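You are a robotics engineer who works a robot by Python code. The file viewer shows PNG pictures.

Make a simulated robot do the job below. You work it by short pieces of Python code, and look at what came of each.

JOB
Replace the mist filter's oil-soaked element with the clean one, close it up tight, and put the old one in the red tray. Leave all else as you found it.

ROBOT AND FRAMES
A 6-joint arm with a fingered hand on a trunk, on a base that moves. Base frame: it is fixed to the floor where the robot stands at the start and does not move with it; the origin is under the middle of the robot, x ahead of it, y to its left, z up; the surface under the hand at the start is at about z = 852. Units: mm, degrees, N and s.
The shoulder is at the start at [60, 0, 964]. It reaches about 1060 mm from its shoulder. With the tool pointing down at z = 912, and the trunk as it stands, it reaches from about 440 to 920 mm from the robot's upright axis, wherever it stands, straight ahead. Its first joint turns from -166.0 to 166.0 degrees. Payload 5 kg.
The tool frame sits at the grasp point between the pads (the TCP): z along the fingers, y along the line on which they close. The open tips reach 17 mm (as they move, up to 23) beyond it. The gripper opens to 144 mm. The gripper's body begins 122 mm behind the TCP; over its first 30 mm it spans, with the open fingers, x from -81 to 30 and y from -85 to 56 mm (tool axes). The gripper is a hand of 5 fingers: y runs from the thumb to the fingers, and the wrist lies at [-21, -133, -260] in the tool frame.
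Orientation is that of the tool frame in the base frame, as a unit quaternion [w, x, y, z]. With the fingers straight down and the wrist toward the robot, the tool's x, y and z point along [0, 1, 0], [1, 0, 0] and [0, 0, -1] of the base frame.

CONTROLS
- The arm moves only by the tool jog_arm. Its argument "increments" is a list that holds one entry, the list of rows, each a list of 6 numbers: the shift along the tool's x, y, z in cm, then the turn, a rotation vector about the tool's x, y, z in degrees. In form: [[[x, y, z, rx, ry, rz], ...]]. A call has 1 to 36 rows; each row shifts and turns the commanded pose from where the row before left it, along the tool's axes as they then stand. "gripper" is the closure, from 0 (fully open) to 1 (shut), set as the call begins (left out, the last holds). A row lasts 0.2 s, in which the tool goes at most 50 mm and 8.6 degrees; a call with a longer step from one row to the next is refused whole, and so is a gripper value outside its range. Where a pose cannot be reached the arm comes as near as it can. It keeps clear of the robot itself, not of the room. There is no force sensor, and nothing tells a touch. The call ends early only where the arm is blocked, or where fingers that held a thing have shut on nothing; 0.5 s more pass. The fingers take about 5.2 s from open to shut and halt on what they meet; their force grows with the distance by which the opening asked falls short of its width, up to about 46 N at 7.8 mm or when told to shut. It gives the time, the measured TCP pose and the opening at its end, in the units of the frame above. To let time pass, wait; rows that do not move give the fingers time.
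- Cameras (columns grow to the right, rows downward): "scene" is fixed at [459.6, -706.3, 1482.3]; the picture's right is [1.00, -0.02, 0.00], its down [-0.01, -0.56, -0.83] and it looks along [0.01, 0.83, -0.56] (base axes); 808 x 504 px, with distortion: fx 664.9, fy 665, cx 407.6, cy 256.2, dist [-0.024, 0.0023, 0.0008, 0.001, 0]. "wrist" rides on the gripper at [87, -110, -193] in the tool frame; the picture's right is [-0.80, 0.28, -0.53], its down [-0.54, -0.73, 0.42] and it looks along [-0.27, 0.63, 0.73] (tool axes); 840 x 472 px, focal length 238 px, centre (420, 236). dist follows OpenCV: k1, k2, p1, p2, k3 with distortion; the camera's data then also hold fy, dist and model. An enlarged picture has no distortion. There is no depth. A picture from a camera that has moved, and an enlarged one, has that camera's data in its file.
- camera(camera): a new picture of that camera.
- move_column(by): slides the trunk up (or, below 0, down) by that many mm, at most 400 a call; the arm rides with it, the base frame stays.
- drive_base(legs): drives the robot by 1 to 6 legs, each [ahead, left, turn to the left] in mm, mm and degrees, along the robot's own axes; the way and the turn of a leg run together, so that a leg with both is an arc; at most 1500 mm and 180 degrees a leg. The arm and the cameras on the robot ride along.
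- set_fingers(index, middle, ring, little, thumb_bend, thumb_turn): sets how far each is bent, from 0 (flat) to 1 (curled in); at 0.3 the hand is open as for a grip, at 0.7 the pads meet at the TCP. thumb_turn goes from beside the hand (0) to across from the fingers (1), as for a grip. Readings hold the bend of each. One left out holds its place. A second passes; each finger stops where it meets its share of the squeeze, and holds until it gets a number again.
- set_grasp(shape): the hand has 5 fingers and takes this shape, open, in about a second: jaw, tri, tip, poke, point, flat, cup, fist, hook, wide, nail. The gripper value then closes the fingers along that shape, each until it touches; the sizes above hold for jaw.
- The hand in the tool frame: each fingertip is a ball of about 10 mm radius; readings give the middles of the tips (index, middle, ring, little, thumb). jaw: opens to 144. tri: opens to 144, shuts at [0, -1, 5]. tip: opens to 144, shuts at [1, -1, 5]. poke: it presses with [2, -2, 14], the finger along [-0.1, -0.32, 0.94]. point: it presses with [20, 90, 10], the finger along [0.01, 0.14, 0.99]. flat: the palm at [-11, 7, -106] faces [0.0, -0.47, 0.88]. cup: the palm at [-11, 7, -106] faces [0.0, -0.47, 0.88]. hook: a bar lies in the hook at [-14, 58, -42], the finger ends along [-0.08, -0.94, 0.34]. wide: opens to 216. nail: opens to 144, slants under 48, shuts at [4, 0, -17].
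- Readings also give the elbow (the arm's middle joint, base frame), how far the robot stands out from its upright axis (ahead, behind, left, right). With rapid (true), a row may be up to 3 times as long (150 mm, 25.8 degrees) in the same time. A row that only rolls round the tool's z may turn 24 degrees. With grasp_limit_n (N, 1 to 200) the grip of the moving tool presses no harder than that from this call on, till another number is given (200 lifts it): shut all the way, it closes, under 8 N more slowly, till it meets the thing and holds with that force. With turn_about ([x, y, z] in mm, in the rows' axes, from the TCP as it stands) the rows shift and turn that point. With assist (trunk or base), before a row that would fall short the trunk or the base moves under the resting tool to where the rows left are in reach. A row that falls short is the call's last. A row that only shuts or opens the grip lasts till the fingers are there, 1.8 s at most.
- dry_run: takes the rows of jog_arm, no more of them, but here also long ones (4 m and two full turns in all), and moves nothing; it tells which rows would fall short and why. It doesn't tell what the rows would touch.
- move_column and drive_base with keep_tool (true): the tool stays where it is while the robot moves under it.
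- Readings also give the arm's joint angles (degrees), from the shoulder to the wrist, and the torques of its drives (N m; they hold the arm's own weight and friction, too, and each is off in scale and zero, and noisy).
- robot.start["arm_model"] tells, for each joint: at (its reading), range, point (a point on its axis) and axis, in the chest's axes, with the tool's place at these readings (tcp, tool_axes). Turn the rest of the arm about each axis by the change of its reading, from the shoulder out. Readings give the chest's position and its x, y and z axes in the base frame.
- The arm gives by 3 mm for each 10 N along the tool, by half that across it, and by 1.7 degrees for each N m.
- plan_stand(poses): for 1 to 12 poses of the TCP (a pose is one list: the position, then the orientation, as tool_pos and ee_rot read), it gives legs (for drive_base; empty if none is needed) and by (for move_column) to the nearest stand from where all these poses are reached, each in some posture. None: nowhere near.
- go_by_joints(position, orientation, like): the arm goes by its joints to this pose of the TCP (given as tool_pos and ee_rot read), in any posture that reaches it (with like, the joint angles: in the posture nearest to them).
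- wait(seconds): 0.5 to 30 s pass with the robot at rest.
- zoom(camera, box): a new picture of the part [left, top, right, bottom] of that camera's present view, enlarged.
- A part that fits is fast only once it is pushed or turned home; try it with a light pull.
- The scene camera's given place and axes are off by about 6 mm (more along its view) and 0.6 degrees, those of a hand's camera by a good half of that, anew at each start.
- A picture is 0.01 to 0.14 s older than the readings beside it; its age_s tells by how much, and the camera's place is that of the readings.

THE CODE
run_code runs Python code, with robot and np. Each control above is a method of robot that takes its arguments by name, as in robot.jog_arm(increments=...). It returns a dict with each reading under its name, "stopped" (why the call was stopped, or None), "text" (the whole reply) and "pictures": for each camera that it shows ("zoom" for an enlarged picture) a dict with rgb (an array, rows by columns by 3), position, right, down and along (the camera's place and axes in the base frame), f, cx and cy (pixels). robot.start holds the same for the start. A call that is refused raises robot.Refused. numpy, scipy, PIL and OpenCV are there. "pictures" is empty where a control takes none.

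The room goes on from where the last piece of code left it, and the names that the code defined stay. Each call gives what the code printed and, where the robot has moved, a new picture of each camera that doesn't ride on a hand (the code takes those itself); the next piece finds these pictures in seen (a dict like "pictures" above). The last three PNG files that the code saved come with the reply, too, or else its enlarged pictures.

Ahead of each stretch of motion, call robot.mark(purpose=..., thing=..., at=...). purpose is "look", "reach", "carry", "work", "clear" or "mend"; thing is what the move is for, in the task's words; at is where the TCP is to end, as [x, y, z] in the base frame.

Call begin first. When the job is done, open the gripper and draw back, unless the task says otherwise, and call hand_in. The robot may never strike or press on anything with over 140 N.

Request:
begin()

```text
The code runs in /workdir/runs/start0.
time: 0.0
tool_pos: [381.1, -337.2, 1085.8]
ee_rot: [0.0, 0.707, 0.707, -0.002]
grip_width: 143.7
shape: jaw
bend: [0.3, 0.3, 0.3, 0.3, 0.3, 0.97]
fingertips: [[8.6, 81.5, 4.6], [-16.0, 82.0, 6.1], [-39.0, 82.7, -0.4], [-61.4, 80.2, -25.8], [0.2, -82.6, 4.2]]
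joint angles: [62.4, -7.4, 0.0, 99.1, 9.0, 85.9, -93.3]
joint torques: [0.59, -18.7, 0.81, -18.95, 1.92, 0.2, -0.11]
elbow: [57.9, 5.3, 1319.5]
trunk travel left (down, up): [-373.0, 217.0]
robot x, y, heading: [-1.9, -0.1, 0.2]
stands out: [489.0, 319.0, 319.0, 426.0]
chest position: [-0.2, -0.7, 963.0]
chest axes: [[1.0, 0.0, -0.0002], [0.0, 1.0, 0.0004], [0.0002, -0.0004, 1.0]]
at 0 s; pictures: scene
```

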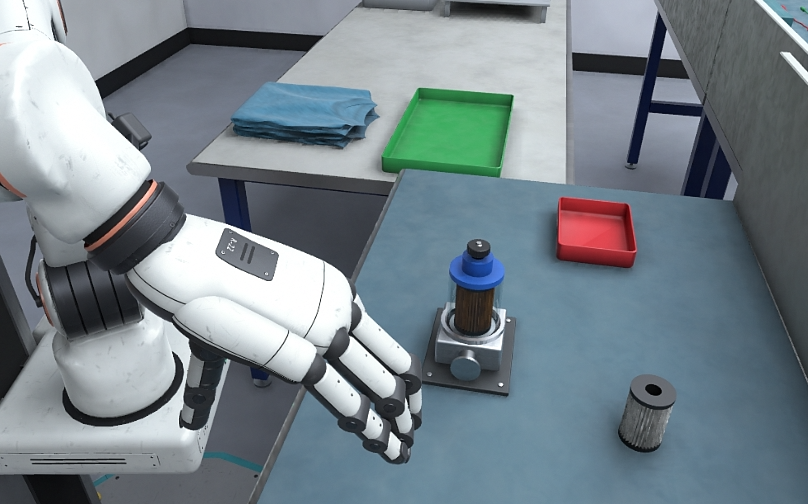

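```python
import cv2, json
from PIL import Image
print(robot.start.keys())
print(robot.start['arm_model'])
def save(rgb,name): Image.fromarray(np.asarray(rgb).astype(np.uint8)).save(name)
r=robot.zoom(camera='scene',box=[400,225,560,405])
z1=r['pictures']['zoom']; save(z1['rgb'],'z1.png'); print({k:v for k,v in z1.items() if k!='rgb'}, z1['rgb'].shape)
r=robot.zoom(camera='scene',box=[590,360,710,465])
z2=r['pictures']['zoom']; save(z2['rgb'],'z2.png')
r=robot.camera(camera='wrist')
w0=r['pictures']['wrist']; save(w0['rgb'],'w0.png'); print({k:v for k,v in w0.items() if k!='rgb'})
print({k:v for k,v in robot.start['pictures']['scene'].items() if k!='rgb'})
```

```text
dict_keys(['stopped', 'text', 'time', 'tool_pos', 'ee_rot', 'grip_width', 'shape', 'bend', 'fingertips', 'joint angles', 'joint torques', 'elbow', 'trunk travel left (down, up)', 'robot x, y, heading', 'stands out', 'chest position', 'chest axes', 'pictures', 'arm_model'])
{'at': [62.38, -7.42, 0.0, 99.14, 8.97, 85.9, -93.32], 'range': [[-164.0, 164.0], [-84.0, 118.0], [0.0, 0.0], [2.0, 147.0], [-164.0, 164.0], [-164.0, 164.0], [-172.0, 172.0]], 'point': [[59.9, 0.3, -171.4], [59.8, 0.4, 0.3], [53.5, 12.6, 105.5], [56.6, 6.6, 356.1], [118.0, -110.7, 391.3], [247.3, -357.8, 383.1], [289.4, -357.9, 327.1]], 'axis': [[0.0002, -0.0004, -1.0], [0.886, 0.4637, 0.0], [0.0, 0.0, 0.0], [0.886, 0.4637, 0.0], [0.4635, -0.8856, -0.0295], [0.9915, -0.0499, 0.1202], [0.6013, -0.0017, -0.7991]], 'slides': [False, False, False, False, False, False, False], 'tcp': [380.4, -337.0, 122.7], 'tool_axes': [[0.0, 1.0, -0.0022], [1.0, 0.0, -0.0007], [-0.0007, -0.0022, -1.0]]}
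{'position': array([ 459.6, -706.3, 1482.3]), 'right': array([ 0.9999, -0.0161,  0.    ]), 'down': array([-0.0089, -0.5561, -0.8311]), 'along': array([ 0.0134,  0.8309, -0.5562]), 'f': 1869.0, 'cx': 200.1, 'cy': 87.8, 'age_s': 0.044} (507, 808, 3)
{'position': array([ 271.4, -251.6, 1278.4]), 'right': array([ 0.2841, -0.7953,  0.5355]), 'down': array([-0.7268, -0.5429, -0.4207]), 'along': array([ 0.6253, -0.2697, -0.7323]), 'f': 238.0, 'cx': 420.0, 'cy': 236.0, 'age_s': 0.033}
{'position': array([ 459.6, -706.3, 1482.3]), 'right': array([ 0.9999, -0.0161,  0.    ]), 'down': array([-0.0089, -0.5561, -0.8311]), 'along': array([ 0.0134,  0.8309, -0.5562]), 'f': 664.9, 'cx': 407.6, 'cy': 256.2, 'fy': 665.0, 'dist': array([-0.024 ,  0.0023,  0.0008,  0.001 ,  0.    ]), 'model': 'radial', 'age_s': 0.044}
at 0 s; pictures: z1.png, z2.png, w0.png
```

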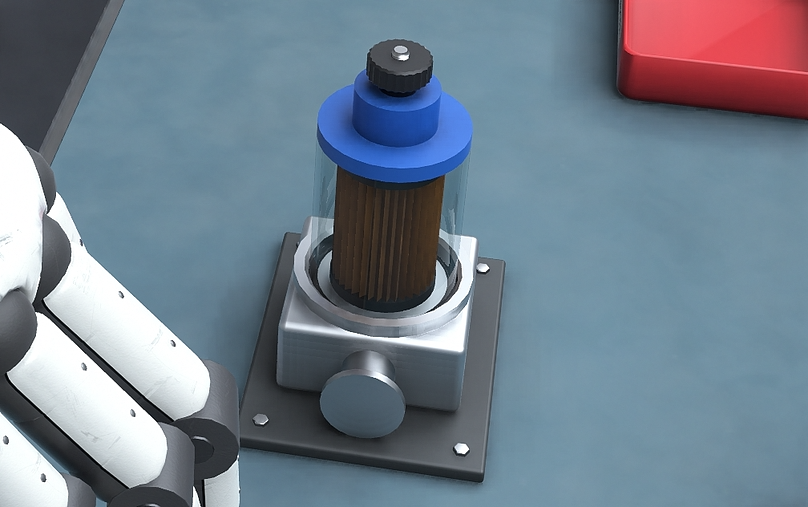

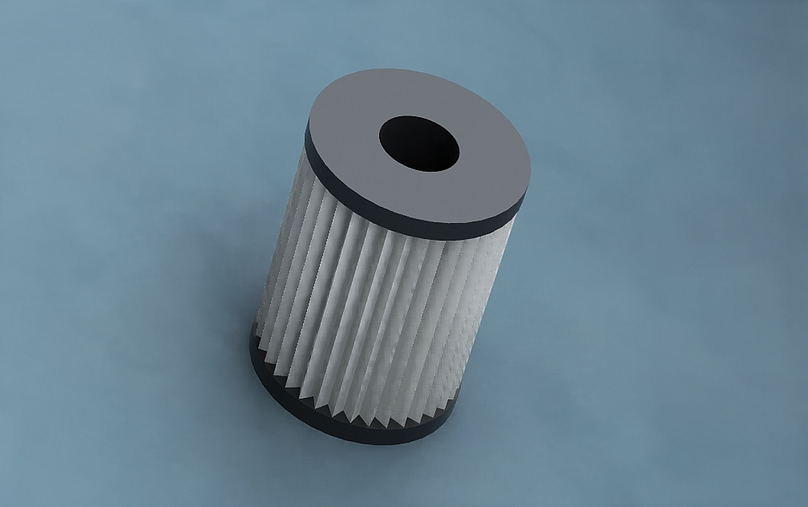

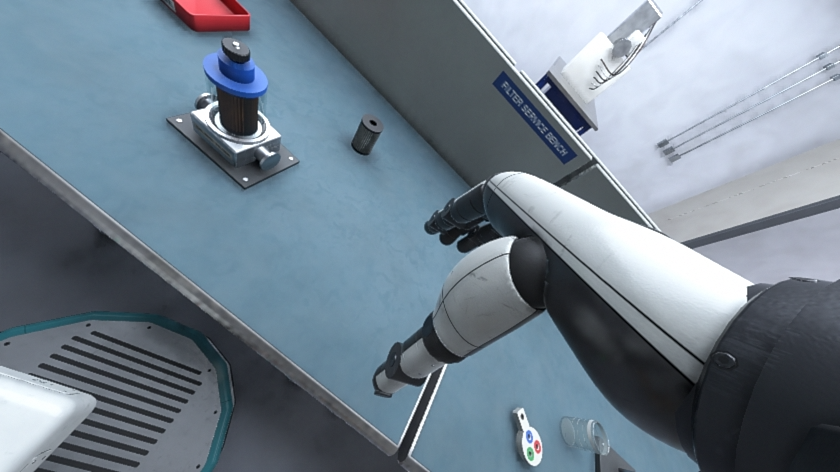

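```python
def zoom(cam,box,name):
    r=robot.zoom(camera=cam,box=box); z=r['pictures']['zoom']; save(z['rgb'],name); print(name,{k:(np.round(v,4).tolist() if hasattr(v,'tolist') else v) for k,v in z.items() if k!='rgb'}, z['rgb'].shape); return z
z3=zoom('scene',[430,232,526,292],'z3.png')
z4=zoom('wrist',[160,25,320,195],'z4.png')
z5=zoom('scene',[420,285,530,354],'z5.png')
```

```text
z3.png {'position': [459.6, -706.3, 1482.3], 'right': [0.9999, -0.0161, 0.0], 'down': [-0.0089, -0.5561, -0.8311], 'along': [0.0134, 0.8309, -0.5562], 'f': 5594.7, 'cx': -188.7, 'cy': 204.5, 'age_s': 0.044} (507, 808, 3)
z4.png {'position': [271.4, -251.6, 1278.4], 'right': [0.2841, -0.7953, 0.5355], 'down': [-0.7268, -0.5429, -0.4207], 'along': [0.6253, -0.2697, -0.7323], 'f': 660.8, 'cx': 919.8, 'cy': 585.8, 'age_s': 0.033} (472, 840, 3)
z5.png {'position': [459.6, -706.3, 1482.3], 'right': [0.9999, -0.0161, 0.0], 'down': [-0.0089, -0.5561, -0.8311], 'along': [0.0134, 0.8309, -0.5562], 'f': 4877.3, 'cx': -90.8, 'cy': -211.2, 'age_s': 0.044} (507, 808, 3)
at 0 s; pictures: z3.png, z4.png, z5.png
```

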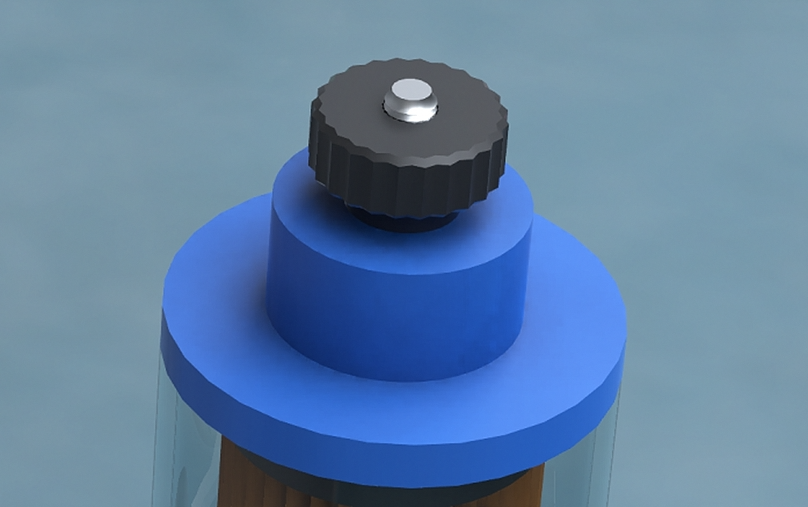

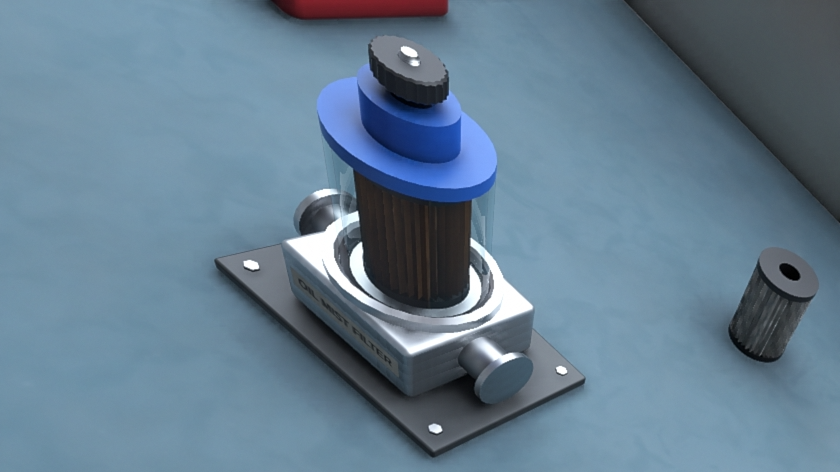

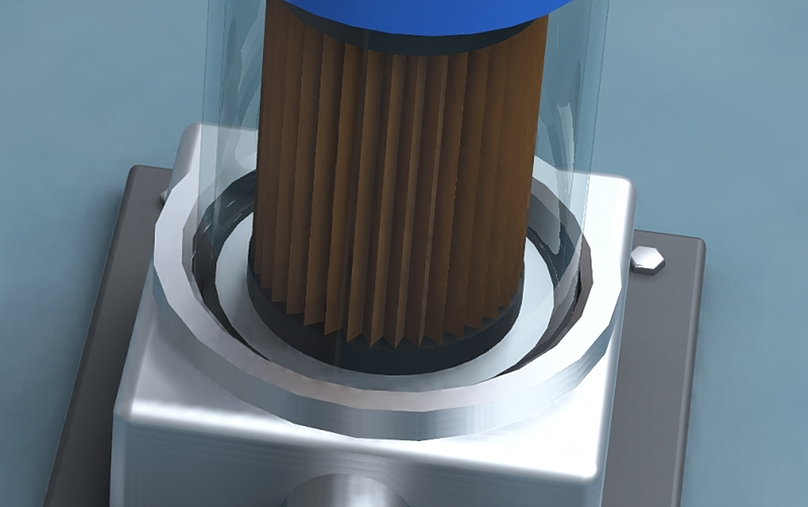

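```python
from scipy.spatial.transform import Rotation as Rot
from scipy.optimize import least_squares
def ray(c,u,v):
    if 'dist' in c and c['dist'] is not None:
        K=np.array([[c['f'],0,c['cx']],[0,c.get('fy',c['f']),c['cy']],[0,0,1]])
        x,y=cv2.undistortPoints(np.array([[[u,v]]],float),K,np.array(c['dist']))[0,0]
    else:
        x,y=(u-c['cx'])/c['f'],(v-c['cy'])/c['f']
    d=np.array(c['right'])*x+np.array(c['down'])*y+np.array(c['along'])
    return np.array(c['position'],float),d/np.linalg.norm(d)
def proj(c,P):
    P=np.atleast_2d(P)-np.array(c['position'])
    x=P@np.array(c['right']);y=P@np.array(c['down']);z=P@np.array(c['along'])
    x=x/z;y=y/z
    if 'dist' in c and c['dist'] is not None:
        k1,k2,p1,p2,k3=c['dist'];r2=x*x+y*y;s=1+k1*r2+k2*r2*r2
        x,y=x*s+2*p1*x*y+p2*(r2+2*x*x),y*s+p1*(r2+2*y*y)+2*p2*x*y
    return np.stack([x*c['f']+c['cx'],y*c.get('fy',c['f'])+c['cy']],-1)
def onz(c,u,v,z):
    o,d=ray(c,u,v);return o+d*(z-o[2])/d[2]
def tri(*obs):
    A=np.zeros((3,3));b=np.zeros(3);R=[]
    for c,u,v in obs:
        o,d=ray(c,u,v);M=np.eye(3)-np.outer(d,d);A+=M;b+=M@o;R.append((o,M))
    p=np.linalg.solve(A,b);return p,[np.linalg.norm(M@(p-o)) for o,M in R]
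np.set_printoptions(precision=2,suppress=True,linewidth=150)
print('stud',tri((z3,411.5,89),(z4,409.5,51)))
print('bolt fl',tri((z1,261,419),(z4,435,428.5)))
print('bolt fr',tri((z1,461.5,449),(z4,561.5,370)))
print('corner',tri((z1,484,474),(z4,585,377)))
print('hole',tri((z2,419,143.5),(z4,789.5,271)))
z6=zoom('scene',[540,185,660,280],'z6.png')
z7=zoom('wrist',[330,100,410,165],'z7.png')
z8=zoom('wrist',[480,380,680,472],'z8.png')
```

```text
stud (array([ 557.43,  -26.13, 1046.43]), [np.float64(0.2357195690216824), np.float64(0.23571956902175545)])
bolt fl (array([498.12, -81.38, 882.71]), [np.float64(1.0290424132775922), np.float64(1.029042413277554)])
bolt fr (array([ 587.37, -100.84,  881.97]), [np.float64(1.2574464499709204), np.float64(1.257446449970838)])
corner (array([ 596.22, -112.8 ,  878.62]), [np.float64(1.5231998986393605), np.float64(1.5231998986392914)])
hole (array([ 743.52, -177.28,  947.73]), [np.float64(1.8655018840576927), np.float64(1.865501884057683)])
z6.png {'position': [459.6, -706.3, 1482.3], 'right': [0.9999, -0.0161, 0.0], 'down': [-0.0089, -0.5561, -0.8311], 'along': [0.0134, 0.8309, -0.5562], 'f': 3535.2, 'cx': -620.9, 'cy': 379.9, 'age_s': 0.044} (507, 808, 3)
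z7.png {'position': [271.4, -251.6, 1278.4], 'right': [0.2841, -0.7953, 0.5355], 'down': [-0.7268, -0.5429, -0.4207], 'along': [0.6253, -0.2697, -0.7323], 'f': 1728.2, 'cx': 783.1, 'cy': 987.6, 'age_s': 0.033} (472, 840, 3)
z8.png {'position': [271.4, -251.6, 1278.4], 'right': [0.2841, -0.7953, 0.5355], 'down': [-0.7268, -0.5429, -0.4207], 'along': [0.6253, -0.2697, -0.7323], 'f': 999.6, 'cx': -252.0, 'cy': -519.2, 'age_s': 0.033} (472, 840, 3)
at 0 s; pictures: z6.png, z7.png, z8.png
```

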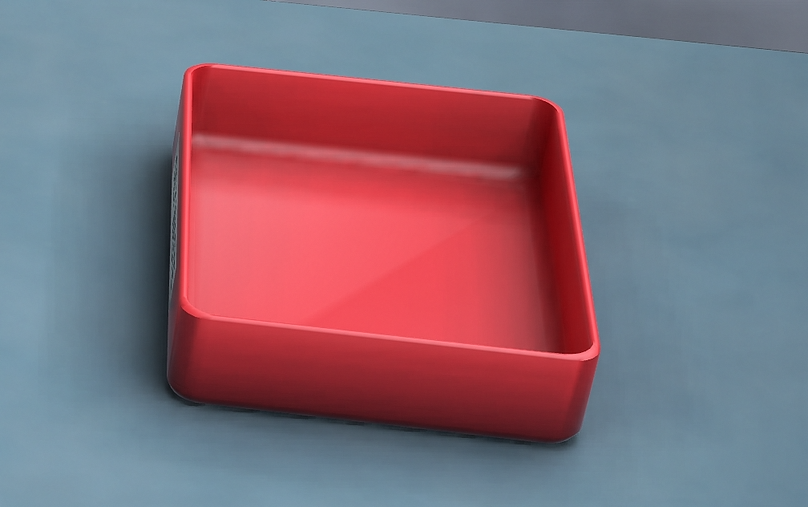

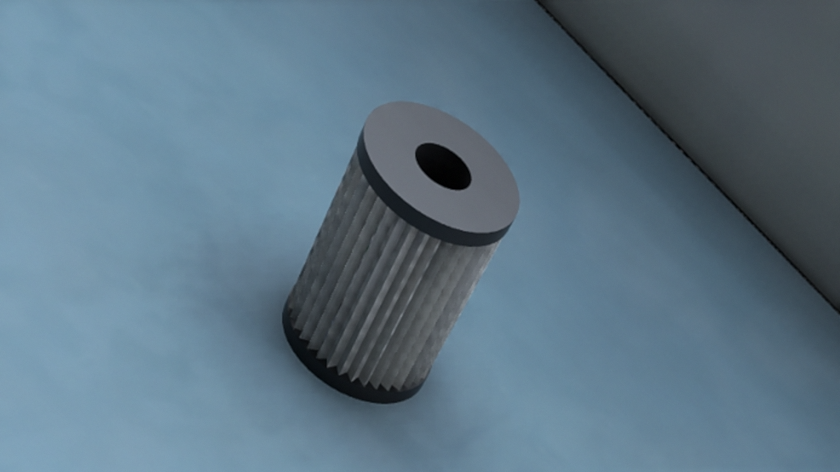

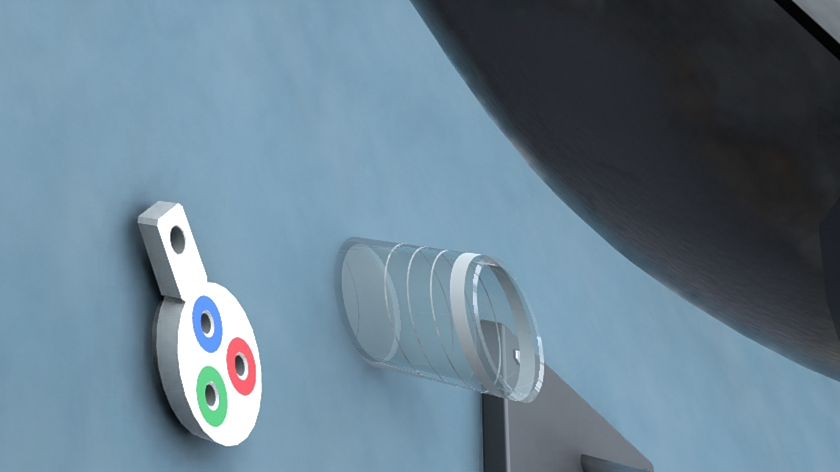

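```python
AM=robot.start['arm_model']
AT=np.array(AM['at']);RNG=np.array(AM['range']);PT=np.array(AM['point']);AX=np.array(AM['axis'])
TCP0=np.array(AM['tcp']);R0=np.array(AM['tool_axes']).T
U,_,Vt=np.linalg.svd(R0);R0=U@Vt
JI=[0,1,3,4,5,6]
def fk(q,full=False):
    R=np.eye(3);t=np.zeros(3);pts=[];axs=[]
    for i in JI:
        a=AX[i]/np.linalg.norm(AX[i])
        pts.append(R@PT[i]+t);axs.append(R@a)
        Ri=Rot.from_rotvec(a*np.radians(q[i]-AT[i])).as_matrix()
        t=R@(PT[i]-Ri@PT[i])+t;R=R@Ri
    p=R@TCP0+t
    if full: return p,R@R0,np.array(pts),np.array(axs)
    return p,R@R0
def ik(p,R,q0,chest,it=60):
    q=np.array(q0,float);p=np.array(p)-chest
    for k in range(it):
        pp,RR,pts,axs=fk(q,True)
        e=np.r_[(p-pp)/300,Rot.from_matrix(R@RR.T).as_rotvec()]
        J=np.vstack([np.cross(axs,pp-pts).T/300,axs.T])
        if np.linalg.norm(e)<1e-5: break
        dq=J.T@np.linalg.solve(J@J.T+1e-4*np.eye(6),e)
        m=np.abs(dq).max()
        if m>0.3:dq*=0.3/m
        q[JI]+=np.degrees(dq)
    ok=np.linalg.norm(e)<1e-3 and np.all(q>=RNG[:,0]-1e-6) and np.all(q<=RNG[:,1]+1e-6)
    return q,ok,np.linalg.svd(J)[1][-1]
RD=np.array([[0,1,0],[1,0,0],[0,0,-1.]]).T
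def Ryaw(a): return Rot.from_euler('z',a,degrees=True).as_matrix()@RD
chest=np.array(robot.start['chest position'])
for dz in [0,100,200,-100]:
  print('dz',dz)
  ch=chest+[0,0,dz]
  q0,ok,s=ik([560,-20,1030],Ryaw(0),AT,ch)
  for sg in (-1,1):
    q=q0.copy()
    for a in range(0,361,5):
        q,ok,s=ik([560,-20,1030],Ryaw(sg*a),q,ch)
        if a%30==0 or not ok: print(sg*a,q.round(0),ok,round(s,3))
        if not ok:break
for uv in [(402,171),(250,504),(734,201),(808,372)]: print(onz(robot.start['pictures']['scene'],*uv,865))
```

```text
dz 0
0 [  6. -13.   0. 112.  -8.  51. -23.] True 0.289
-30 [ -4. -12.   0. 111. -42.  61.  29.] True 0.34
-60 [-12.  -4.   0. 104. -62.  85.  56.] True 0.394
-90 [-13.   7.   0.  91. -72. 111.  69.] True 0.339
-120 [-11.  18.   0.  77. -82. 140.  74.] True 0.226
-140 [ -8.  25.   0.  68. -97. 166.  67.] False 0.086
0 [  6. -13.   0. 112.  -8.  51. -23.] True 0.289
30 [ 15.  -7.   0. 106.  13.  66. -75.] True 0.386
60 [  18.    4.    0.   95.   11.   90. -112.] True 0.395
90 [  16.   15.    0.   81.   -4.  117. -146.] True 0.336
115 [  13.   24.    0.   69.  -24.  141. -178.] False 0.233
dz 100
0 [  6. -10.   0. 123.  -1.  35. -21.] True 0.208
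-30 [ -4.  -9.   0. 123. -44.  46.  43.] True 0.277
-60 [-12.  -1.   0. 115. -61.  71.  71.] True 0.406
-90 [-13.   9.   0. 102. -66.  96.  84.] True 0.382
-120 [-11.  20.   0.  89. -68. 120.  93.] True 0.311
-150 [ -6.  28.   0.  76. -69. 141. 101.] True 0.218
-180 [ -0.  33.   0.  70. -64. 153. 116.] True 0.154
-210 [  6.  32.   0.  71. -42. 145. 147.] True 0.202
-235 [ 11.  28.   0.  77. -21. 128. 177.] False 0.287
0 [  6. -10.   0. 123.  -1.  35. -21.] True 0.208
30 [ 15.  -3.   0. 117.  23.  52. -80.] True 0.325
60 [  18.    7.    0.  106.   19.   77. -116.] True 0.416
90 [  16.   17.    0.   92.    4.  101. -146.] True 0.378
120 [  12.   27.    0.   79.  -17.  124. -177.] False 0.303
dz 200
0 [  6.  -2.   0. 131.  11.  17. -24.] True 0.109
-30 [ -4.  -1.   0. 130. -56.  32.  65.] True 0.203
-60 [-12.   6.   0. 122. -64.  59.  87.] True 0.365
-90 [-13.  16.   0. 109. -62.  83.  98.] True 0.398
-120 [-11.  25.   0.  96. -60. 104. 107.] True 0.35
-150 [ -6.  33.   0.  84. -56. 121. 117.] True 0.292
-180 [ -0.  37.   0.  77. -46. 129. 134.] True 0.26
-210 [  6.  36.   0.  78. -29. 124. 159.] True 0.285
-225 [  9.  34.   0.  82. -19. 117. 173.] False 0.313
0 [  6.  -2.   0. 131.  11.  17. -24.] True 0.109
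30 [ 15.   4.   0. 124.  39.  39. -93.] True 0.256
60 [  18.   13.    0.  112.   28.   65. -123.] True 0.404
90 [  16.   23.    0.   99.   11.   88. -148.] True 0.395
120 [  12.   31.    0.   86.   -8.  108. -174.] False 0.344
dz -100
0 [  6. -12.   0.  97. -14.  68. -26.] True 0.358
-30 [ -4. -11.   0.  97. -43.  76.  17.] True 0.378
-60 [-12.  -3.   0.  89. -66.  99.  42.] True 0.347
-90 [-13.   8.   0.  76. -83. 129.  51.] True 0.261
-115 [ -12.   19.    0.   62. -111.  167.   38.] False 0.074
0 [  6. -12.   0.  97. -14.  68. -26.] True 0.358
30 [ 15.  -6.   0.  91.   4.  81. -72.] True 0.379
60 [  18.    5.    0.   79.    3.  106. -110.] True 0.345
90 [  16.   18.    0.   64.  -14.  136. -149.] True 0.246
105 [  14.   24.    0.   55.  -33.  159. -177.] False 0.126
[467.97 532.49 865.  ]
[ 297.15 -260.2   865.  ]
[1102.92  396.48  865.  ]
[1003.43  -69.7   865.  ]
at 0 s; pictures: none, as the robot has not moved
```

```python
def q2R(q): return Rot.from_quat([q[1],q[2],q[3],q[0]]).as_matrix()
def R2q(R):
    x,y,z,w=Rot.from_matrix(R).as_quat();return [w,x,y,z]
class S: pass
S.p=np.array(robot.start['tool_pos'],float);S.R=q2R(robot.start['ee_rot']);S.last=robot.start;S.log=[]
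def yawof(R):
    M=R@RD.T;return np.degrees(np.arctan2(M[1,0]-M[0,1],M[0,0]+M[1,1]))
def rows_for(poses,p=None,R=None):
    p=S.p.copy() if p is None else p;R=S.R.copy() if R is None else R;rows=[]
    for pn,Rn in poses:
        rows.append([float(v) for v in np.r_[R.T@(np.array(pn)-p)/10,np.degrees(Rot.from_matrix(R.T@Rn).as_rotvec())]]);p=np.array(pn,float);R=Rn
    return rows
def seg(p0,Ra,p1,Rb,mm=40,deg=8,n=None):
    p0=np.array(p0,float);p1=np.array(p1,float)
    rv=Rot.from_matrix(Rb@Ra.T).as_rotvec()
    if n is None:n=max(1,int(np.ceil(max(np.linalg.norm(p1-p0)/mm,np.degrees(np.linalg.norm(rv))/deg)-1e-6)))
    return [(p0+(p1-p0)*k/n,Rot.from_rotvec(rv*k/n).as_matrix()@Ra) for k in range(1,n+1)]
def show(r):
    S.last=r;S.log.append(r)
    R=q2R(r['ee_rot'])
    print('t',r['time'],'stop',r['stopped'],'pos',r['tool_pos'],'yaw %.1f'%yawof(R),'err',(np.array(r['tool_pos'])-S.p).round(1),np.degrees(Rot.from_matrix(R@S.R.T).as_rotvec()).round(2),'w',r['grip_width'])
    print('  tips',r['fingertips'],'bend',r['bend']);print('  q',r['joint angles'],'tau',r['joint torques'],'chest',r['chest position'])
def run(poses,**kw):
    rows=rows_for(poses)
    r=robot.jog_arm(increments=[rows],**kw)
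    S.p,S.R=np.array(poses[-1][0],float),poses[-1][1]
    show(r)
    if r['stopped']: print(r['text'])
    return r
def zoomat(P,half,name,cam='wrist'):
    c=robot.camera(camera=cam)['pictures'][cam]
    u,v=proj(c,P)[0];H,W=c['rgb'].shape[:2]
    hw=half*W/H
    l=min(max(0,u-hw),W-2*hw);t=min(max(0,v-half),H-2*half)
    r=robot.zoom(camera=cam,box=[int(l),int(t),int(l+2*hw),int(t+2*half)]);z=r['pictures']['zoom']
    if name: save(z['rgb'],name)
    return z
LM={'stud':[557.4,-26.1,1046.4],'bfl':[498.1,-81.4,882.7],'bfr':[587.4,-100.8,882],'bbl':[530,65,882],'bbr':[619,46,882],'hole':[743.5,-177.3,947.7]}
VIEWS=[]
def grab(keys=None):
    c=robot.camera(camera='wrist')['pictures']['wrist']
    V={'full':c,'pos':np.array(S.last['tool_pos']),'R':q2R(S.last['ee_rot']),'z':{}}
    for k,P in LM.items():
        if keys and k not in keys: continue
        u,v=proj(c,P)[0]
        if 0<u<840 and 0<v<472 and (np.array(P)-c['position'])@c['along']>0:
            V['z'][k]=zoomat(P,39,None)
    VIEWS.append(V);return V
def sheet(V,name):
    ims=[]
    for k,z in V['z'].items():
        im=cv2.resize(np.array(z['rgb']),(420,236),interpolation=cv2.INTER_AREA);cv2.putText(im,k,(5,20),0,0.6,(255,255,0),1);ims.append(im)
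    while len(ims)%3: ims.append(np.zeros((236,420,3),np.uint8))
    save(np.vstack([np.hstack(ims[i:i+3]) for i in range(0,len(ims),3)]),name)
V0=grab();sheet(V0,'v0.png')
SC={'z':{k:zoomat(P,42,None,'scene') for k,P in LM.items()}}
robot.mark(purpose='reach',thing='knurled nut of the mist filter',at=[557,-26,1045])
r=robot.set_grasp(shape='tri');show(r)
r=run(seg(S.p,S.R,[470,-180,1098],Ryaw(-48),deg=8.2),gripper=0.3)
V1=grab();sheet(V1,'v1.png');save(V1['full']['rgb'],'w.png')
print(r['text'])
```

```text
t 0.9 stop None pos [380.9, -337.2, 1086.0] yaw -0.2 err [-0.2  0.   0.2] [-0.   -0.16 -0.16] w 142.1
  tips [[11.4, 80.7, 5.0], [-12.1, 81.8, 6.1], [-36.2, -10.4, -75.4], [-51.7, -13.2, -79.6], [0.2, -82.6, 4.2]] bend [0.31, 0.3, 0.94, 0.92, 0.31, 0.97]
  q [62.4, -7.5, 0.0, 99.2, 9.0, 85.8, -93.3] tau [0.34, -18.36, 0.92, -18.62, 1.92, 0.16, -0.15] chest [-0.3, -0.7, 963.0]
t 2.8 stop None pos [471.5, -180.0, 1098.8] yaw -48.1 err [1.5 0.  0.8] [ 0.19 -0.17 -0.06] w 99.5
  tips [[12.6, 60.3, 4.8], [-12.1, 60.1, 6.5], [-34.6, -9.7, -78.8], [-52.1, -11.0, -88.1], [0.7, -62.0, 4.6]] bend [0.42, 0.42, 0.95, 0.96, 0.42, 0.99]
  q [17.5, -20.9, 0.0, 109.3, -39.9, 70.7, 16.3] tau [0.54, -12.89, 0.81, -20.05, -0.77, -1.39, -0.06] chest [-0.2, -0.2, 963.0]
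time: 2.8
tool_pos: [471.5, -180.0, 1098.8]
ee_rot: [-0.001, 0.934, 0.358, 0.002]
grip_width: 99.5
shape: tri
bend: [0.42, 0.42, 0.95, 0.96, 0.42, 0.99]
fingertips: [[12.6, 60.3, 4.8], [-12.1, 60.1, 6.5], [-34.6, -9.7, -78.8], [-52.1, -11.0, -88.1], [0.7, -62.0, 4.6]]
joint angles: [17.5, -20.9, 0.0, 109.3, -39.9, 70.7, 16.3]
joint torques: [0.54, -12.89, 0.81, -20.05, -0.77, -1.39, -0.06]
elbow: [-25.2, 24.2, 1310.7]
joints allow a turn about the tool's z of: [90.0, -130.0]
trunk travel left (down, up): [-373.0, 217.0]
robot x, y, heading: [-1.9, -0.1, 0.2]
stands out: [546.0, 319.0, 319.0, 319.0]
chest position: [-0.2, -0.2, 963.0]
chest axes: [[1.0, 0.0, -0.0002], [0.0, 1.0, -0.0001], [0.0002, 0.0001, 1.0]]
at 3 s; pictures: scene, v0.png, v1.png, w.png
```

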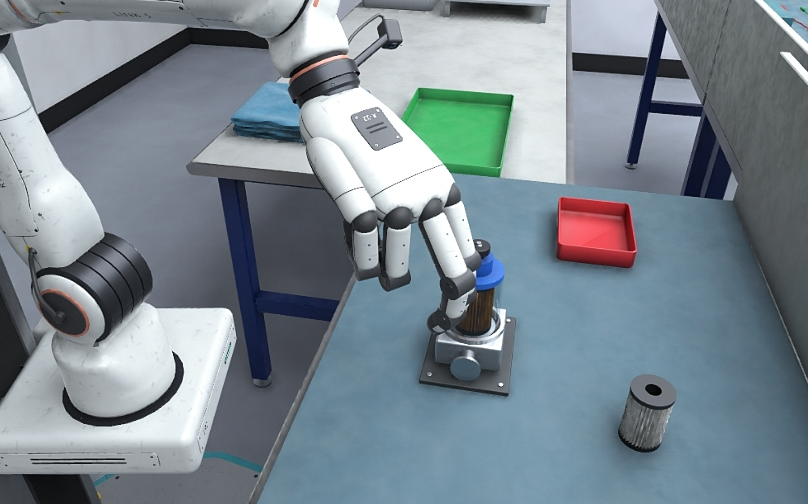

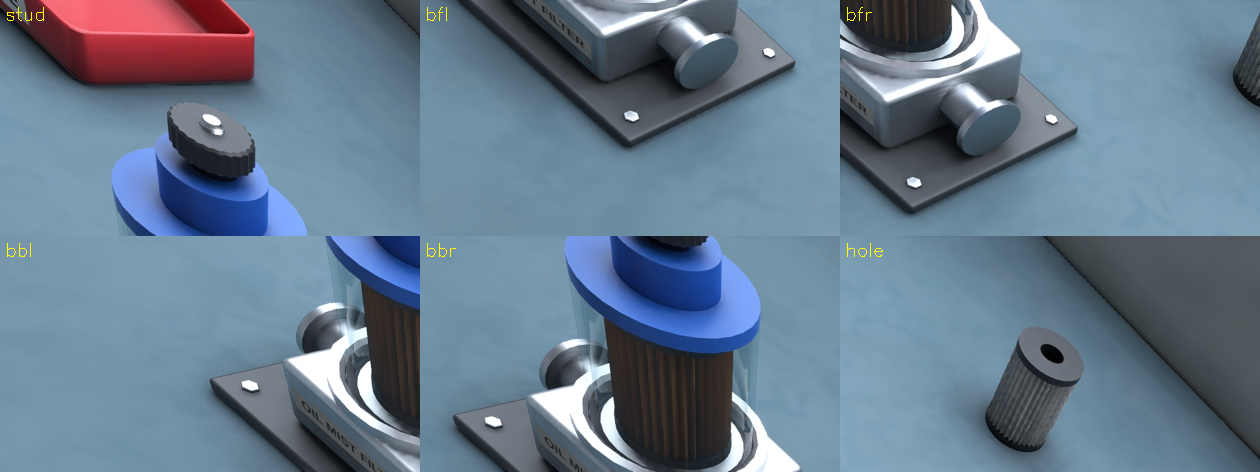

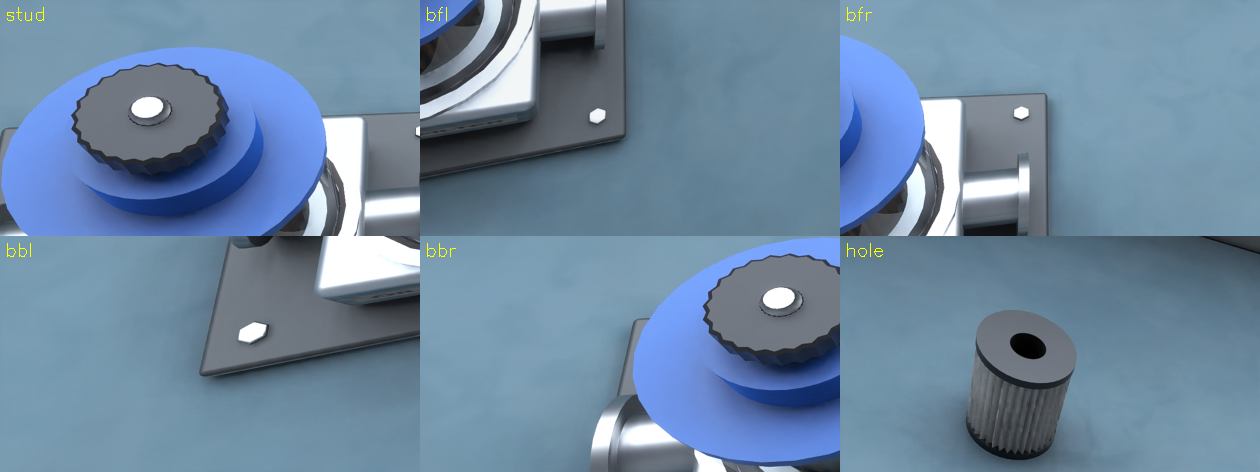

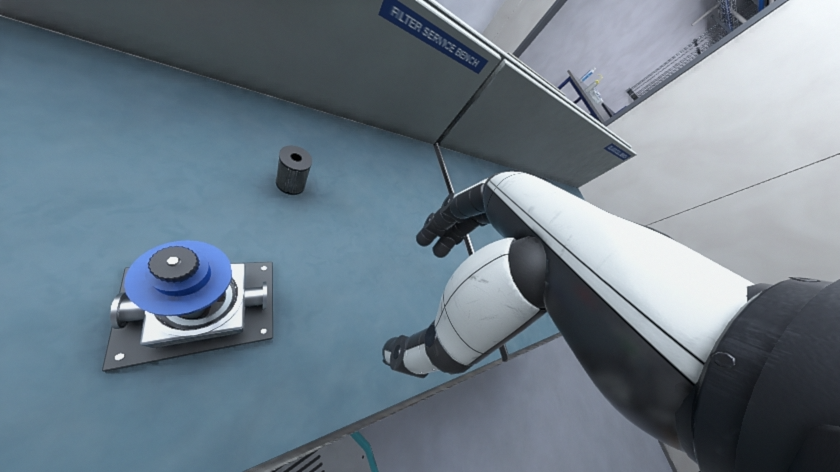

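```python
def blob(z,u,v,dark=False,win=45,thr=None):
    im=np.array(z['rgb']).astype(float);g=im.mean(2)
    u=int(u);v=int(v);l=max(0,u-win);t=max(0,v-win);sub=g[t:v+win,l:u+win]
    c=np.median(g[v-2:v+3,u-2:u+3])
    if thr is None:
        bg=np.median(np.r_[sub[0],sub[-1],sub[:,0],sub[:,-1]]);thr=(c+bg)/2
    m=(sub<thr) if dark else (sub>thr)
    n,lab=cv2.connectedComponents(m.astype(np.uint8));m=lab==lab[v-t,u-l]
    pts=cv2.convexHull(np.argwhere(m)[:,::-1].astype(np.int32));M=cv2.moments(pts)
    return l+M['m10']/M['m00'],t+M['m01']/M['m00']
OBS=[] # (view index or 'S', key, cam, u, v)
def add(vi,k,u,v,zk=None,auto=True,**kw):
    z=(SC if vi=='S' else VIEWS[vi])['z'][zk or k]
    if auto:u,v=blob(z,u,v,**kw)
    OBS[:]=[o for o in OBS if not(o[0]==vi and o[1]==k)]
    OBS.append((vi,k,z,u,v))
def obsheet(name,sel=None):
    ims=[]
    for vi,k,z,u,v in OBS:
        if sel is not None and vi not in sel: continue
        M=np.array([[2,0,100-2*u],[0,2,100-2*v]]);im=cv2.warpAffine(np.array(z['rgb']),M,(200,200),flags=cv2.INTER_CUBIC)
        cv2.drawMarker(im,(100,100),(255,0,0),0,14,1);cv2.putText(im,f'{vi} {k}',(5,15),0,0.5,(255,255,0),1);ims.append(im)
    while len(ims)%5: ims.append(np.zeros((200,200,3),np.uint8))
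    save(np.vstack([np.hstack(ims[i:i+5]) for i in range(0,len(ims),5)]),name)
add(0,'stud',422,241,auto=False);add(0,'bfl',423,233,win=25);add(0,'bfr',423,238,win=22);add(0,'bbl',500,299,win=28);add(0,'hole',423,234,dark=True,win=30)
add(1,'stud',294,214,thr=215);add(1,'bfl',356,232,win=28);add(1,'bfr',363,226,win=25);add(1,'bbl',506,193,win=40);add(1,'hole',376,220,dark=True,win=45)
for k in ['stud','bfl','bfr','hole']:
    z=SC['z'][k];src={'stud':(z3,411.5,89),'bfl':(z1,261,419),'bfr':(z1,461.5,449),'hole':(z2,419,143.5)}[k]
    o,d=ray(*src);u,v=proj(z,o+d*800)[0]
    add('S',k,u,v,auto=k!='stud',dark=k=='hole',win=60 if k=='hole' else 28)
o,d=ray(z1,483,268);u,v=proj(SC['z']['bbr'],o+d*800)[0];add('S','bbr',u,v,win=19)
obsheet('o.png')
for k in LM:
    ob=[(z,u,v) for vi,kk,z,u,v in OBS if kk==k and vi!='S']
    if len(ob)>1:print(k,tri(*ob))
    ob=[(z,u,v) for vi,kk,z,u,v in OBS if kk==k and vi!=0]
    if len(ob)>1:print('   S+1',k,tri(*ob))
```

```text
Traceback (most recent call last):
  File "code6", line 33, in <module>
    obsheet('o.png')
    ~~~~~~~^^^^^^^^^
  File "code6", line 22, in obsheet
    M=np.array([[2,0,100-2*u],[0,2,100-2*v]]);im=cv2.warpAffine(np.array(z['rgb']),M,(200,200),flags=cv2.INTER_CUBIC)
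                                                 ~~~~~~~~~~~~~~^^^^^^^^^^^^^^^^^^^^^^^^^^^^^^^^^^^^^^^^^^^^^^^^^^^^^^
cv2.error: OpenCV(4.12.0) /io/opencv/modules/imgproc/src/imgwarp.cpp:2729: error: (-215:Assertion failed) (M0.type() == CV_32F || M0.type() == CV_64F) && M0.rows == 2 && M0.cols == 3 in function 'warpAffine'
at 3 s; pictures: none, as the robot has not moved
```

```python
def obsheet(name,sel=None):
    ims=[]
    for vi,k,z,u,v in OBS:
        if sel is not None and vi not in sel: continue
        M=np.array([[2,0,100-2*u],[0,2,100-2*v]],float);im=cv2.warpAffine(np.array(z['rgb']),M,(200,200),flags=cv2.INTER_CUBIC)
        cv2.drawMarker(im,(100,100),(255,0,0),0,14,1);cv2.putText(im,f'{vi} {k}',(5,15),0,0.5,(255,255,0),1);ims.append(im)
    while len(ims)%5: ims.append(np.zeros((200,200,3),np.uint8))
    save(np.vstack([np.hstack(ims[i:i+5]) for i in range(0,len(ims),5)]),name)
obsheet('o.png')
for k in LM:
    ob=[(z,u,v) for vi,kk,z,u,v in OBS if kk==k and vi!='S']
    if len(ob)>1:print(k,tri(*ob))
    ob=[(z,u,v) for vi,kk,z,u,v in OBS if kk==k and vi!=0]
    if len(ob)>1:print('   S+1',k,tri(*ob))
for V in VIEWS:
    c=V['full'];print(V['R'].T@(c['position']-V['pos']),V['R'].T@c['right'],(V['R'].T@c['along']*1000))
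```

```text
stud (array([ 569.64,  -14.27, 1034.78]), [np.float64(1.345793178507611), np.float64(1.3457931785077177)])
   S+1 stud (array([ 562.31,  -14.65, 1040.43]), [np.float64(3.6289326842228586), np.float64(3.628932684222831)])
bfl (array([508.63, -71.55, 864.33]), [np.float64(1.6115302547672463), np.float64(1.6115302547671717)])
   S+1 bfl (array([502.28, -70.11, 871.56]), [np.float64(4.35849798225684), np.float64(4.358497982256689)])
bfr (array([601.24, -92.21, 864.68]), [np.float64(1.6745626691044726), np.float64(1.6745626691044606)])
   S+1 bfr (array([592.95, -90.43, 872.44]), [np.float64(4.268175822561656), np.float64(4.26817582256173)])
bbl (array([537.89,  59.25, 864.07]), [np.float64(1.797107137631732), np.float64(1.7971071376319805)])
hole (array([ 762.9 , -172.66,  934.23]), [np.float64(1.5328633166165637), np.float64(1.532863316616524)])
   S+1 hole (array([ 750.58, -169.12,  940.4 ]), [np.float64(4.2970249047170785), np.float64(4.297024904717215)])
[  85.06 -110.24 -192.53] [-0.8   0.28 -0.53] [-267.63  627.37  731.29]
[  85.12 -108.82 -192.68] [-0.8   0.28 -0.53] [-265.62  627.41  731.95]
at 3 s; pictures: o.png
```

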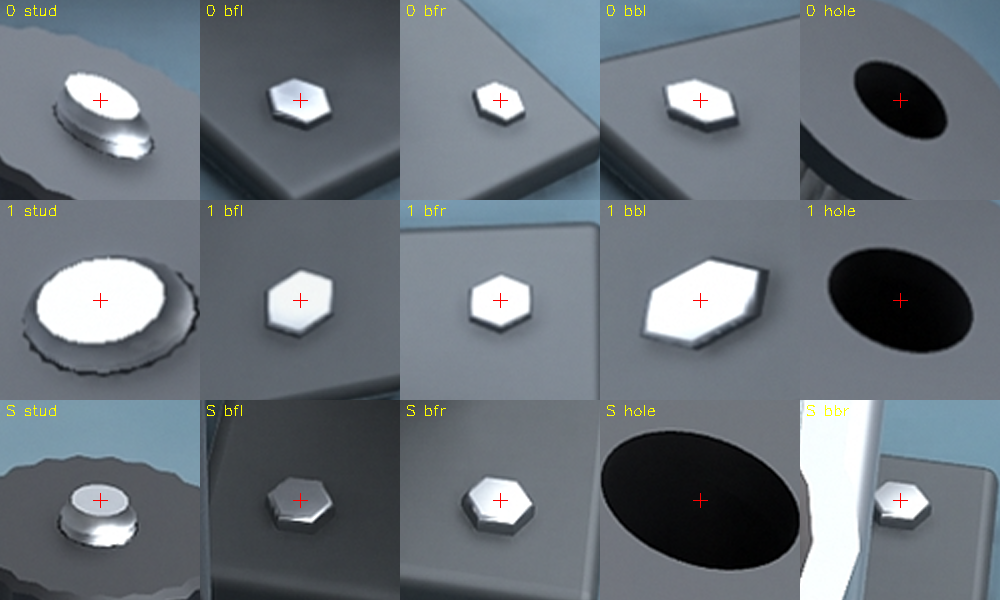

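```python
LM.update({'stud':[569.6,-14.3,1034.8],'bfl':[508.6,-71.6,864.3],'bfr':[601.2,-92.2,864.7],'bbl':[537.9,59.3,864.1],'bbr':[630.5,38.7,864.3],'hole':[762.9,-172.7,934.2]})
robot.mark(purpose='reach',thing='knurled nut of the mist filter',at=[568,-14,1020])
r=run(seg(S.p,S.R,[568,-14,1078],Ryaw(-100),deg=8.2),gripper=0.58)
V2=grab();sheet(V2,'v1.png');save(V2['full']['rgb'],'w.png')
z=zoom('scene',[400,170,560,300],'s.png')
```

```text
t 4.8 stop None pos [568.4, -12.2, 1078.9] yaw -99.8 err [0.4 1.8 0.9] [-0.13 -0.22  0.24] w 59.0
  tips [[12.3, 39.7, 6.8], [-11.6, 40.4, 5.8], [-34.6, -9.7, -78.8], [-52.0, -10.7, -86.4], [0.0, -41.1, 5.4]] bend [0.53, 0.53, 0.95, 0.96, 0.54, 1.0]
  q [-13.5, 12.0, 0.0, 78.3, -81.6, 129.8, 62.5] tau [1.18, -25.7, 0.91, -16.16, -1.59, -0.48, -0.14] chest [0.2, 0.1, 963.0]
s.png {'position': [459.6, -706.3, 1482.3], 'right': [0.9999, -0.0161, 0.0], 'down': [-0.0089, -0.5561, -0.8311], 'along': [0.0134, 0.8309, -0.5562], 'f': 2587.4, 'cx': 121.8, 'cy': 335.9, 'age_s': 0.016} (507, 808, 3)
at 5 s; pictures: scene, v1.png, w.png, s.png
```

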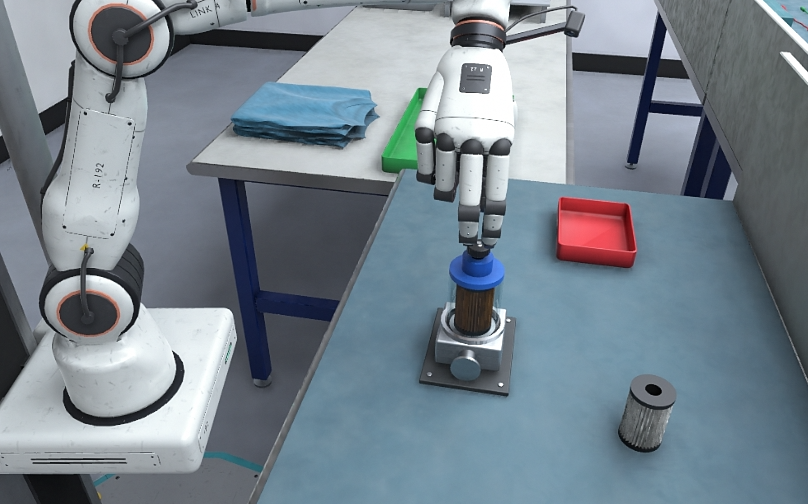

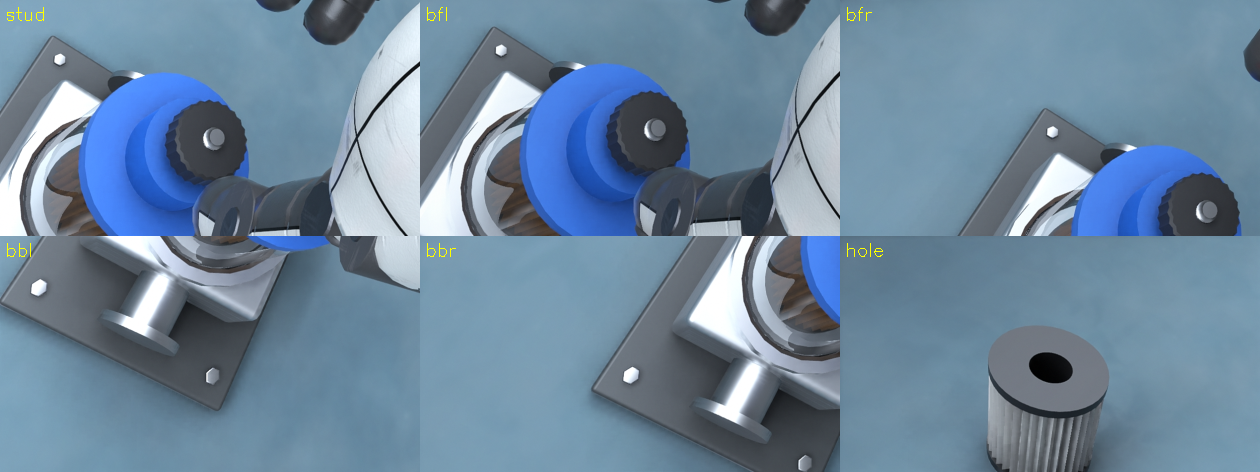

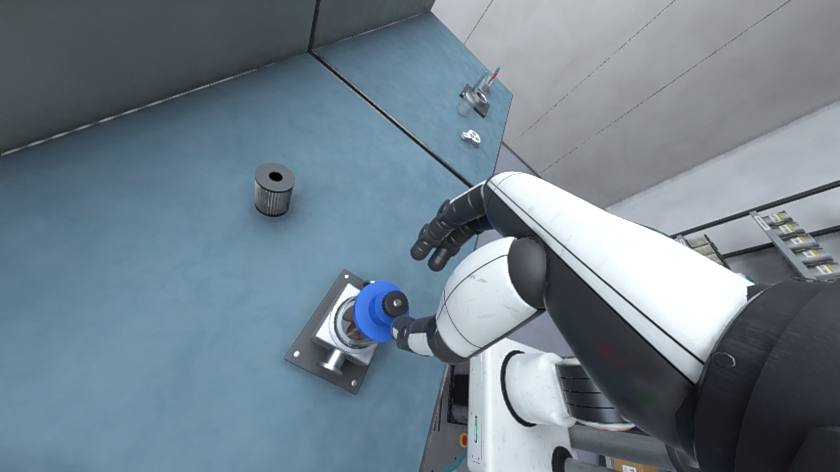

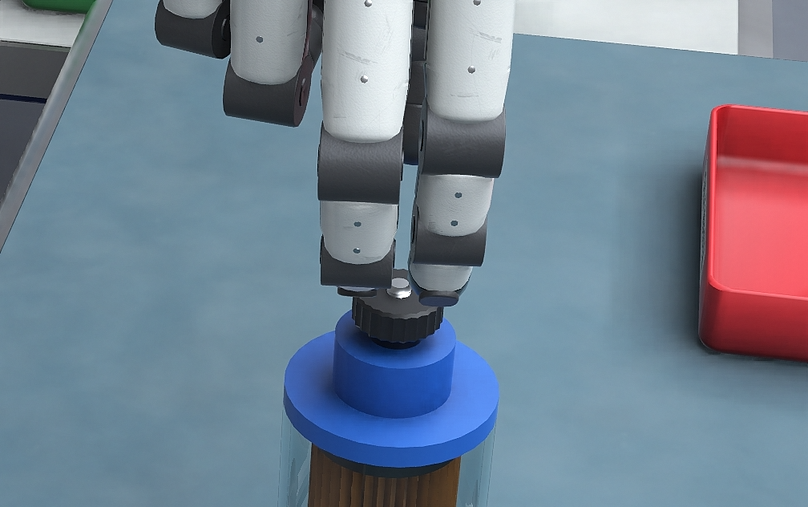

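```python
add(2,'stud',430,278,auto=False);add(2,'bfr',425,264,win=22,thr=170);add(2,'bbl',426,280,auto=False);add(2,'bbr',423,279,win=28,thr=190);add(2,'hole',421,263,dark=True,win=55)
obsheet('o.png',[2])
c=V2['full'];print(V2['R'].T@(c['position']-V2['pos']),(V2['R'].T@c['along']*1000))
for V in VIEWS: print([z['position'] for z in V['z'].values()])
```

```text
[  88.31 -107.98 -191.91] [-266.41  626.39  732.54]
[array([ 271.4, -251.6, 1278.4]), array([ 271.4, -251.6, 1278.4]), array([ 271.4, -251.6, 1278.4]), array([ 271.4, -251.6, 1278.4]), array([ 271.4, -251.6, 1278.4]), array([ 271.4, -251.6, 1278.4])]
[array([ 461.5,  -42.8, 1291.9]), array([ 461.5,  -42.8, 1291.9]), array([ 461.5,  -42.8, 1291.9]), array([ 461.5,  -42.8, 1291.9]), array([ 461.5,  -42.8, 1291.9]), array([ 461.5,  -42.8, 1291.9])]
[array([ 673. ,   79.7, 1271. ]), array([ 673. ,   79.7, 1271. ]), array([ 673. ,   79.7, 1271. ]), array([ 673. ,   79.7, 1271. ]), array([ 673. ,   79.7, 1271. ]), array([ 673. ,   79.7, 1271. ])]
at 5 s; pictures: o.png
```

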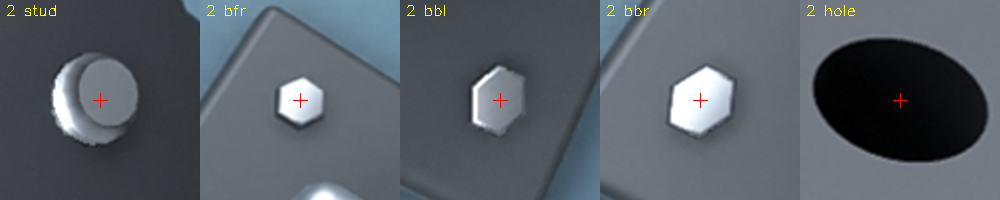

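```python
add(2,'stud',434,274,auto=False);add(2,'bbl',426.5,279.5,auto=False);add(0,'stud',423,239,auto=False)
def camR(c): return np.array([c['right'],c['down'],c['along']],float).T
def adj(c,m,n=None):
    R=camR(c);p=np.array(c['position'],float)+R@m[:3];R=R@Rot.from_rotvec(np.radians(m[3:6])).as_matrix()
    if n is not None: p=p+n[:3];R=Rot.from_rotvec(np.radians(n[3:6])).as_matrix()@R
    d=dict(c);d.update(position=p,right=R[:,0],down=R[:,1],along=R[:,2]);return d
def BA(sp=0.4,sr=0.08,verbose=True):
    keys=sorted({o[1] for o in OBS});vs=sorted({o[0] for o in OBS if o[0]!='S'})
    def unpack(x): return x[:6],x[6:12],dict(zip(keys,x[12:12+3*len(keys)].reshape(-1,3))),dict(zip(vs,x[12+3*len(keys):].reshape(-1,6)))
    def res(x):
        mw,ms,P,N=unpack(x);r=[]
        for vi,k,z,u,v in OBS:
            c=adj(z,ms) if vi=='S' else adj(z,mw,N[vi])
            r+=list((proj(c,P[k])[0]-[u,v])/1.0)
        r+=list(mw/[3.5,3.5,5,.4,.4,.4])+list(ms/[6,6,10,.6,.6,.6])
        for n in N.values(): r+=list(n/[sp,sp,sp,sr,sr,sr])
        zb=[P[k][2] for k in ('bfl','bfr','bbl','bbr')];r+=list((zb-np.mean(zb))/0.1)
        r+=list((np.mean([P[k][:2] for k in ('bfl','bfr','bbl','bbr')],0)-P['stud'][:2])/0.5)
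        return np.array(r)
    x0=np.r_[np.zeros(12),np.ravel([LM[k] for k in keys]),np.zeros(6*len(vs))]
    s=least_squares(res,x0);mw,ms,P,N=unpack(s.x);sd=unpack(np.sqrt(np.diag(np.linalg.inv(s.jac.T@s.jac))))
    if verbose:
        print('cost',s.cost,'rms px',np.sqrt(np.mean(s.fun[:2*len(OBS)]**2)));print('mw',mw,sd[0]);print('ms',ms,sd[1])
        for k in keys:print(k,P[k],sd[2][k])
        for k in vs:print(k,N[k])
    S.mw,S.ms,S.P,S.N=mw,ms,P,N
BA()
print(np.mean([S.P[k] for k in ('bfl','bfr','bbl','bbr')],0), np.linalg.norm(S.P['bfl']-S.P['bfr']),np.linalg.norm(S.P['bfl']-S.P['bbl']))
def circ(C,r,n=90):
    a=np.linspace(0,2*np.pi,n,endpoint=False);return np.array(C)+np.c_[r*np.cos(a),r*np.sin(a),0*a]
def fitcirc(c,pts,xy):
    def res(x): return [np.linalg.norm(onz(c,u,v,x[0])[:2]-xy)-x[1] for u,v in pts]
    s=least_squares(res,[1000,20]);return s.x,s.fun
c3=adj(z3,S.ms);xy=S.P['stud'][:2]
print('nut top',fitcirc(c3,[(311,104),(508,118),(412,58),(405,165)],xy))
print('nut bot',fitcirc(c3,[(308,160),(505,170),(405,219)],xy))
print('collar bot',fitcirc(c3,[(345,208),(403,233),(457,213)],xy))
print('boss top',fitcirc(c3,[(272,195),(533,210),(400,274)],xy))
print('boss bot',fitcirc(c3,[(267,305),(524,318),(400,381)],xy))
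print('fl top',fitcirc(c3,[(163,300),(627,325),(395,444)],xy))
print('fl bot',fitcirc(c3,[(160,345),(623,368),(395,488)],xy))
c5=adj(z5,S.ms)
print('elem bot',fitcirc(c5,[(247,285),(522,297),(385,375)],xy))
print('elem topcap bot',fitcirc(c5,[(300,20),(520,31),(410,56)],xy))
print('ring top outer',fitcirc(c5,[(154,250),(622,270),(385,411)],xy))
print('ring top inner',fitcirc(c5,[(182,250),(592,272),(385,392)],xy))
print('ring bot outer',fitcirc(c5,[(153,285),(615,320),(385,439)],xy))
c2=adj(z2,S.ms);xy=S.P['hole'][:2]
print('new top',fitcirc(c2,[(309,120),(531,168),(390,68),(450,223)],xy))
print('new hole',fitcirc(c2,[(379,136),(460,152),(410,115),(430,172)],xy))
print('new bot',fitcirc(c2,[(249,348),(380,445),(450,418),(290,412)],xy))
```

```text
cost 4.810835615652501 rms px 0.24438677130954273
mw [-3.41 -0.74 -0.   -0.12 -0.46  0.05] [2.2  2.2  3.09 0.15 0.14 0.19]
ms [  0.69  -2.01 -12.72  -0.34   0.61  -0.28] [2.81 3.45 4.2  0.14 0.23 0.16]
bbl [539.33  68.2  857.75] [1.68 2.28 4.36]
bbr [633.23  47.5  857.74] [1.45 2.13 4.36]
bfl [509.87 -64.41 857.73] [1.33 1.5  4.36]
bfr [603.65 -85.13 857.74] [1.01 1.32 4.36]
hole [ 766.29 -166.67  928.1 ] [1.14 1.06 4.1 ]
stud [ 571.21   -8.22 1031.82] [1.3  1.7  3.79]
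0 [ 0.05 -0.08  0.07  0.03 -0.02  0.01]
1 [-0.04  0.22  0.01  0.01  0.03 -0.  ]
2 [-0.02 -0.13 -0.09 -0.    0.    0.  ]
[571.52  -8.46 857.74] 96.04187243686648 135.83805422034843
nut top (array([1027.91,   14.92]), array([-0.01, -0.06,  0.04,  0.04]))
nut bot (array([970.87,  67.29]), array([  5.05,   6.98, -12.03]))
collar bot (array([966.91,  61.81]), array([ 1.81, -4.87,  3.06]))
boss top (array([1011.55,   19.93]), array([-0.04,  0.04,  0.  ]))
boss bot (array([991.81,  19.94]), array([-0.32,  0.28,  0.04]))
fl top (array([991.61,  35.89]), array([-0.2 ,  0.18,  0.02]))
fl bot (array([983.49,  36.01]), array([-0.2 ,  0.18,  0.03]))
elem bot (array([1491.04,  716.2 ]), array([ 0.,  0., -0.]))
elem topcap bot (array([971.2 ,  25.61]), array([ 0.03, -0.02, -0.01]))
ring top outer (array([904.68,  43.91]), array([-0.52,  0.44,  0.08]))
ring top inner (array([1491.04,  716.2 ]), array([0., 0., 0.]))
ring bot outer (array([1491.04,  716.2 ]), array([0., 0., 0.]))
new top (array([1491.04,  628.66]), array([0., 0., 0., 0.]))
new hole (array([1491.04,  628.66]), array([ 0.,  0., -0.,  0.]))
new bot (array([1491.04,  628.66]), array([0., 0., 0., 0.]))
at 5 s; pictures: none, as the robot has not moved
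```

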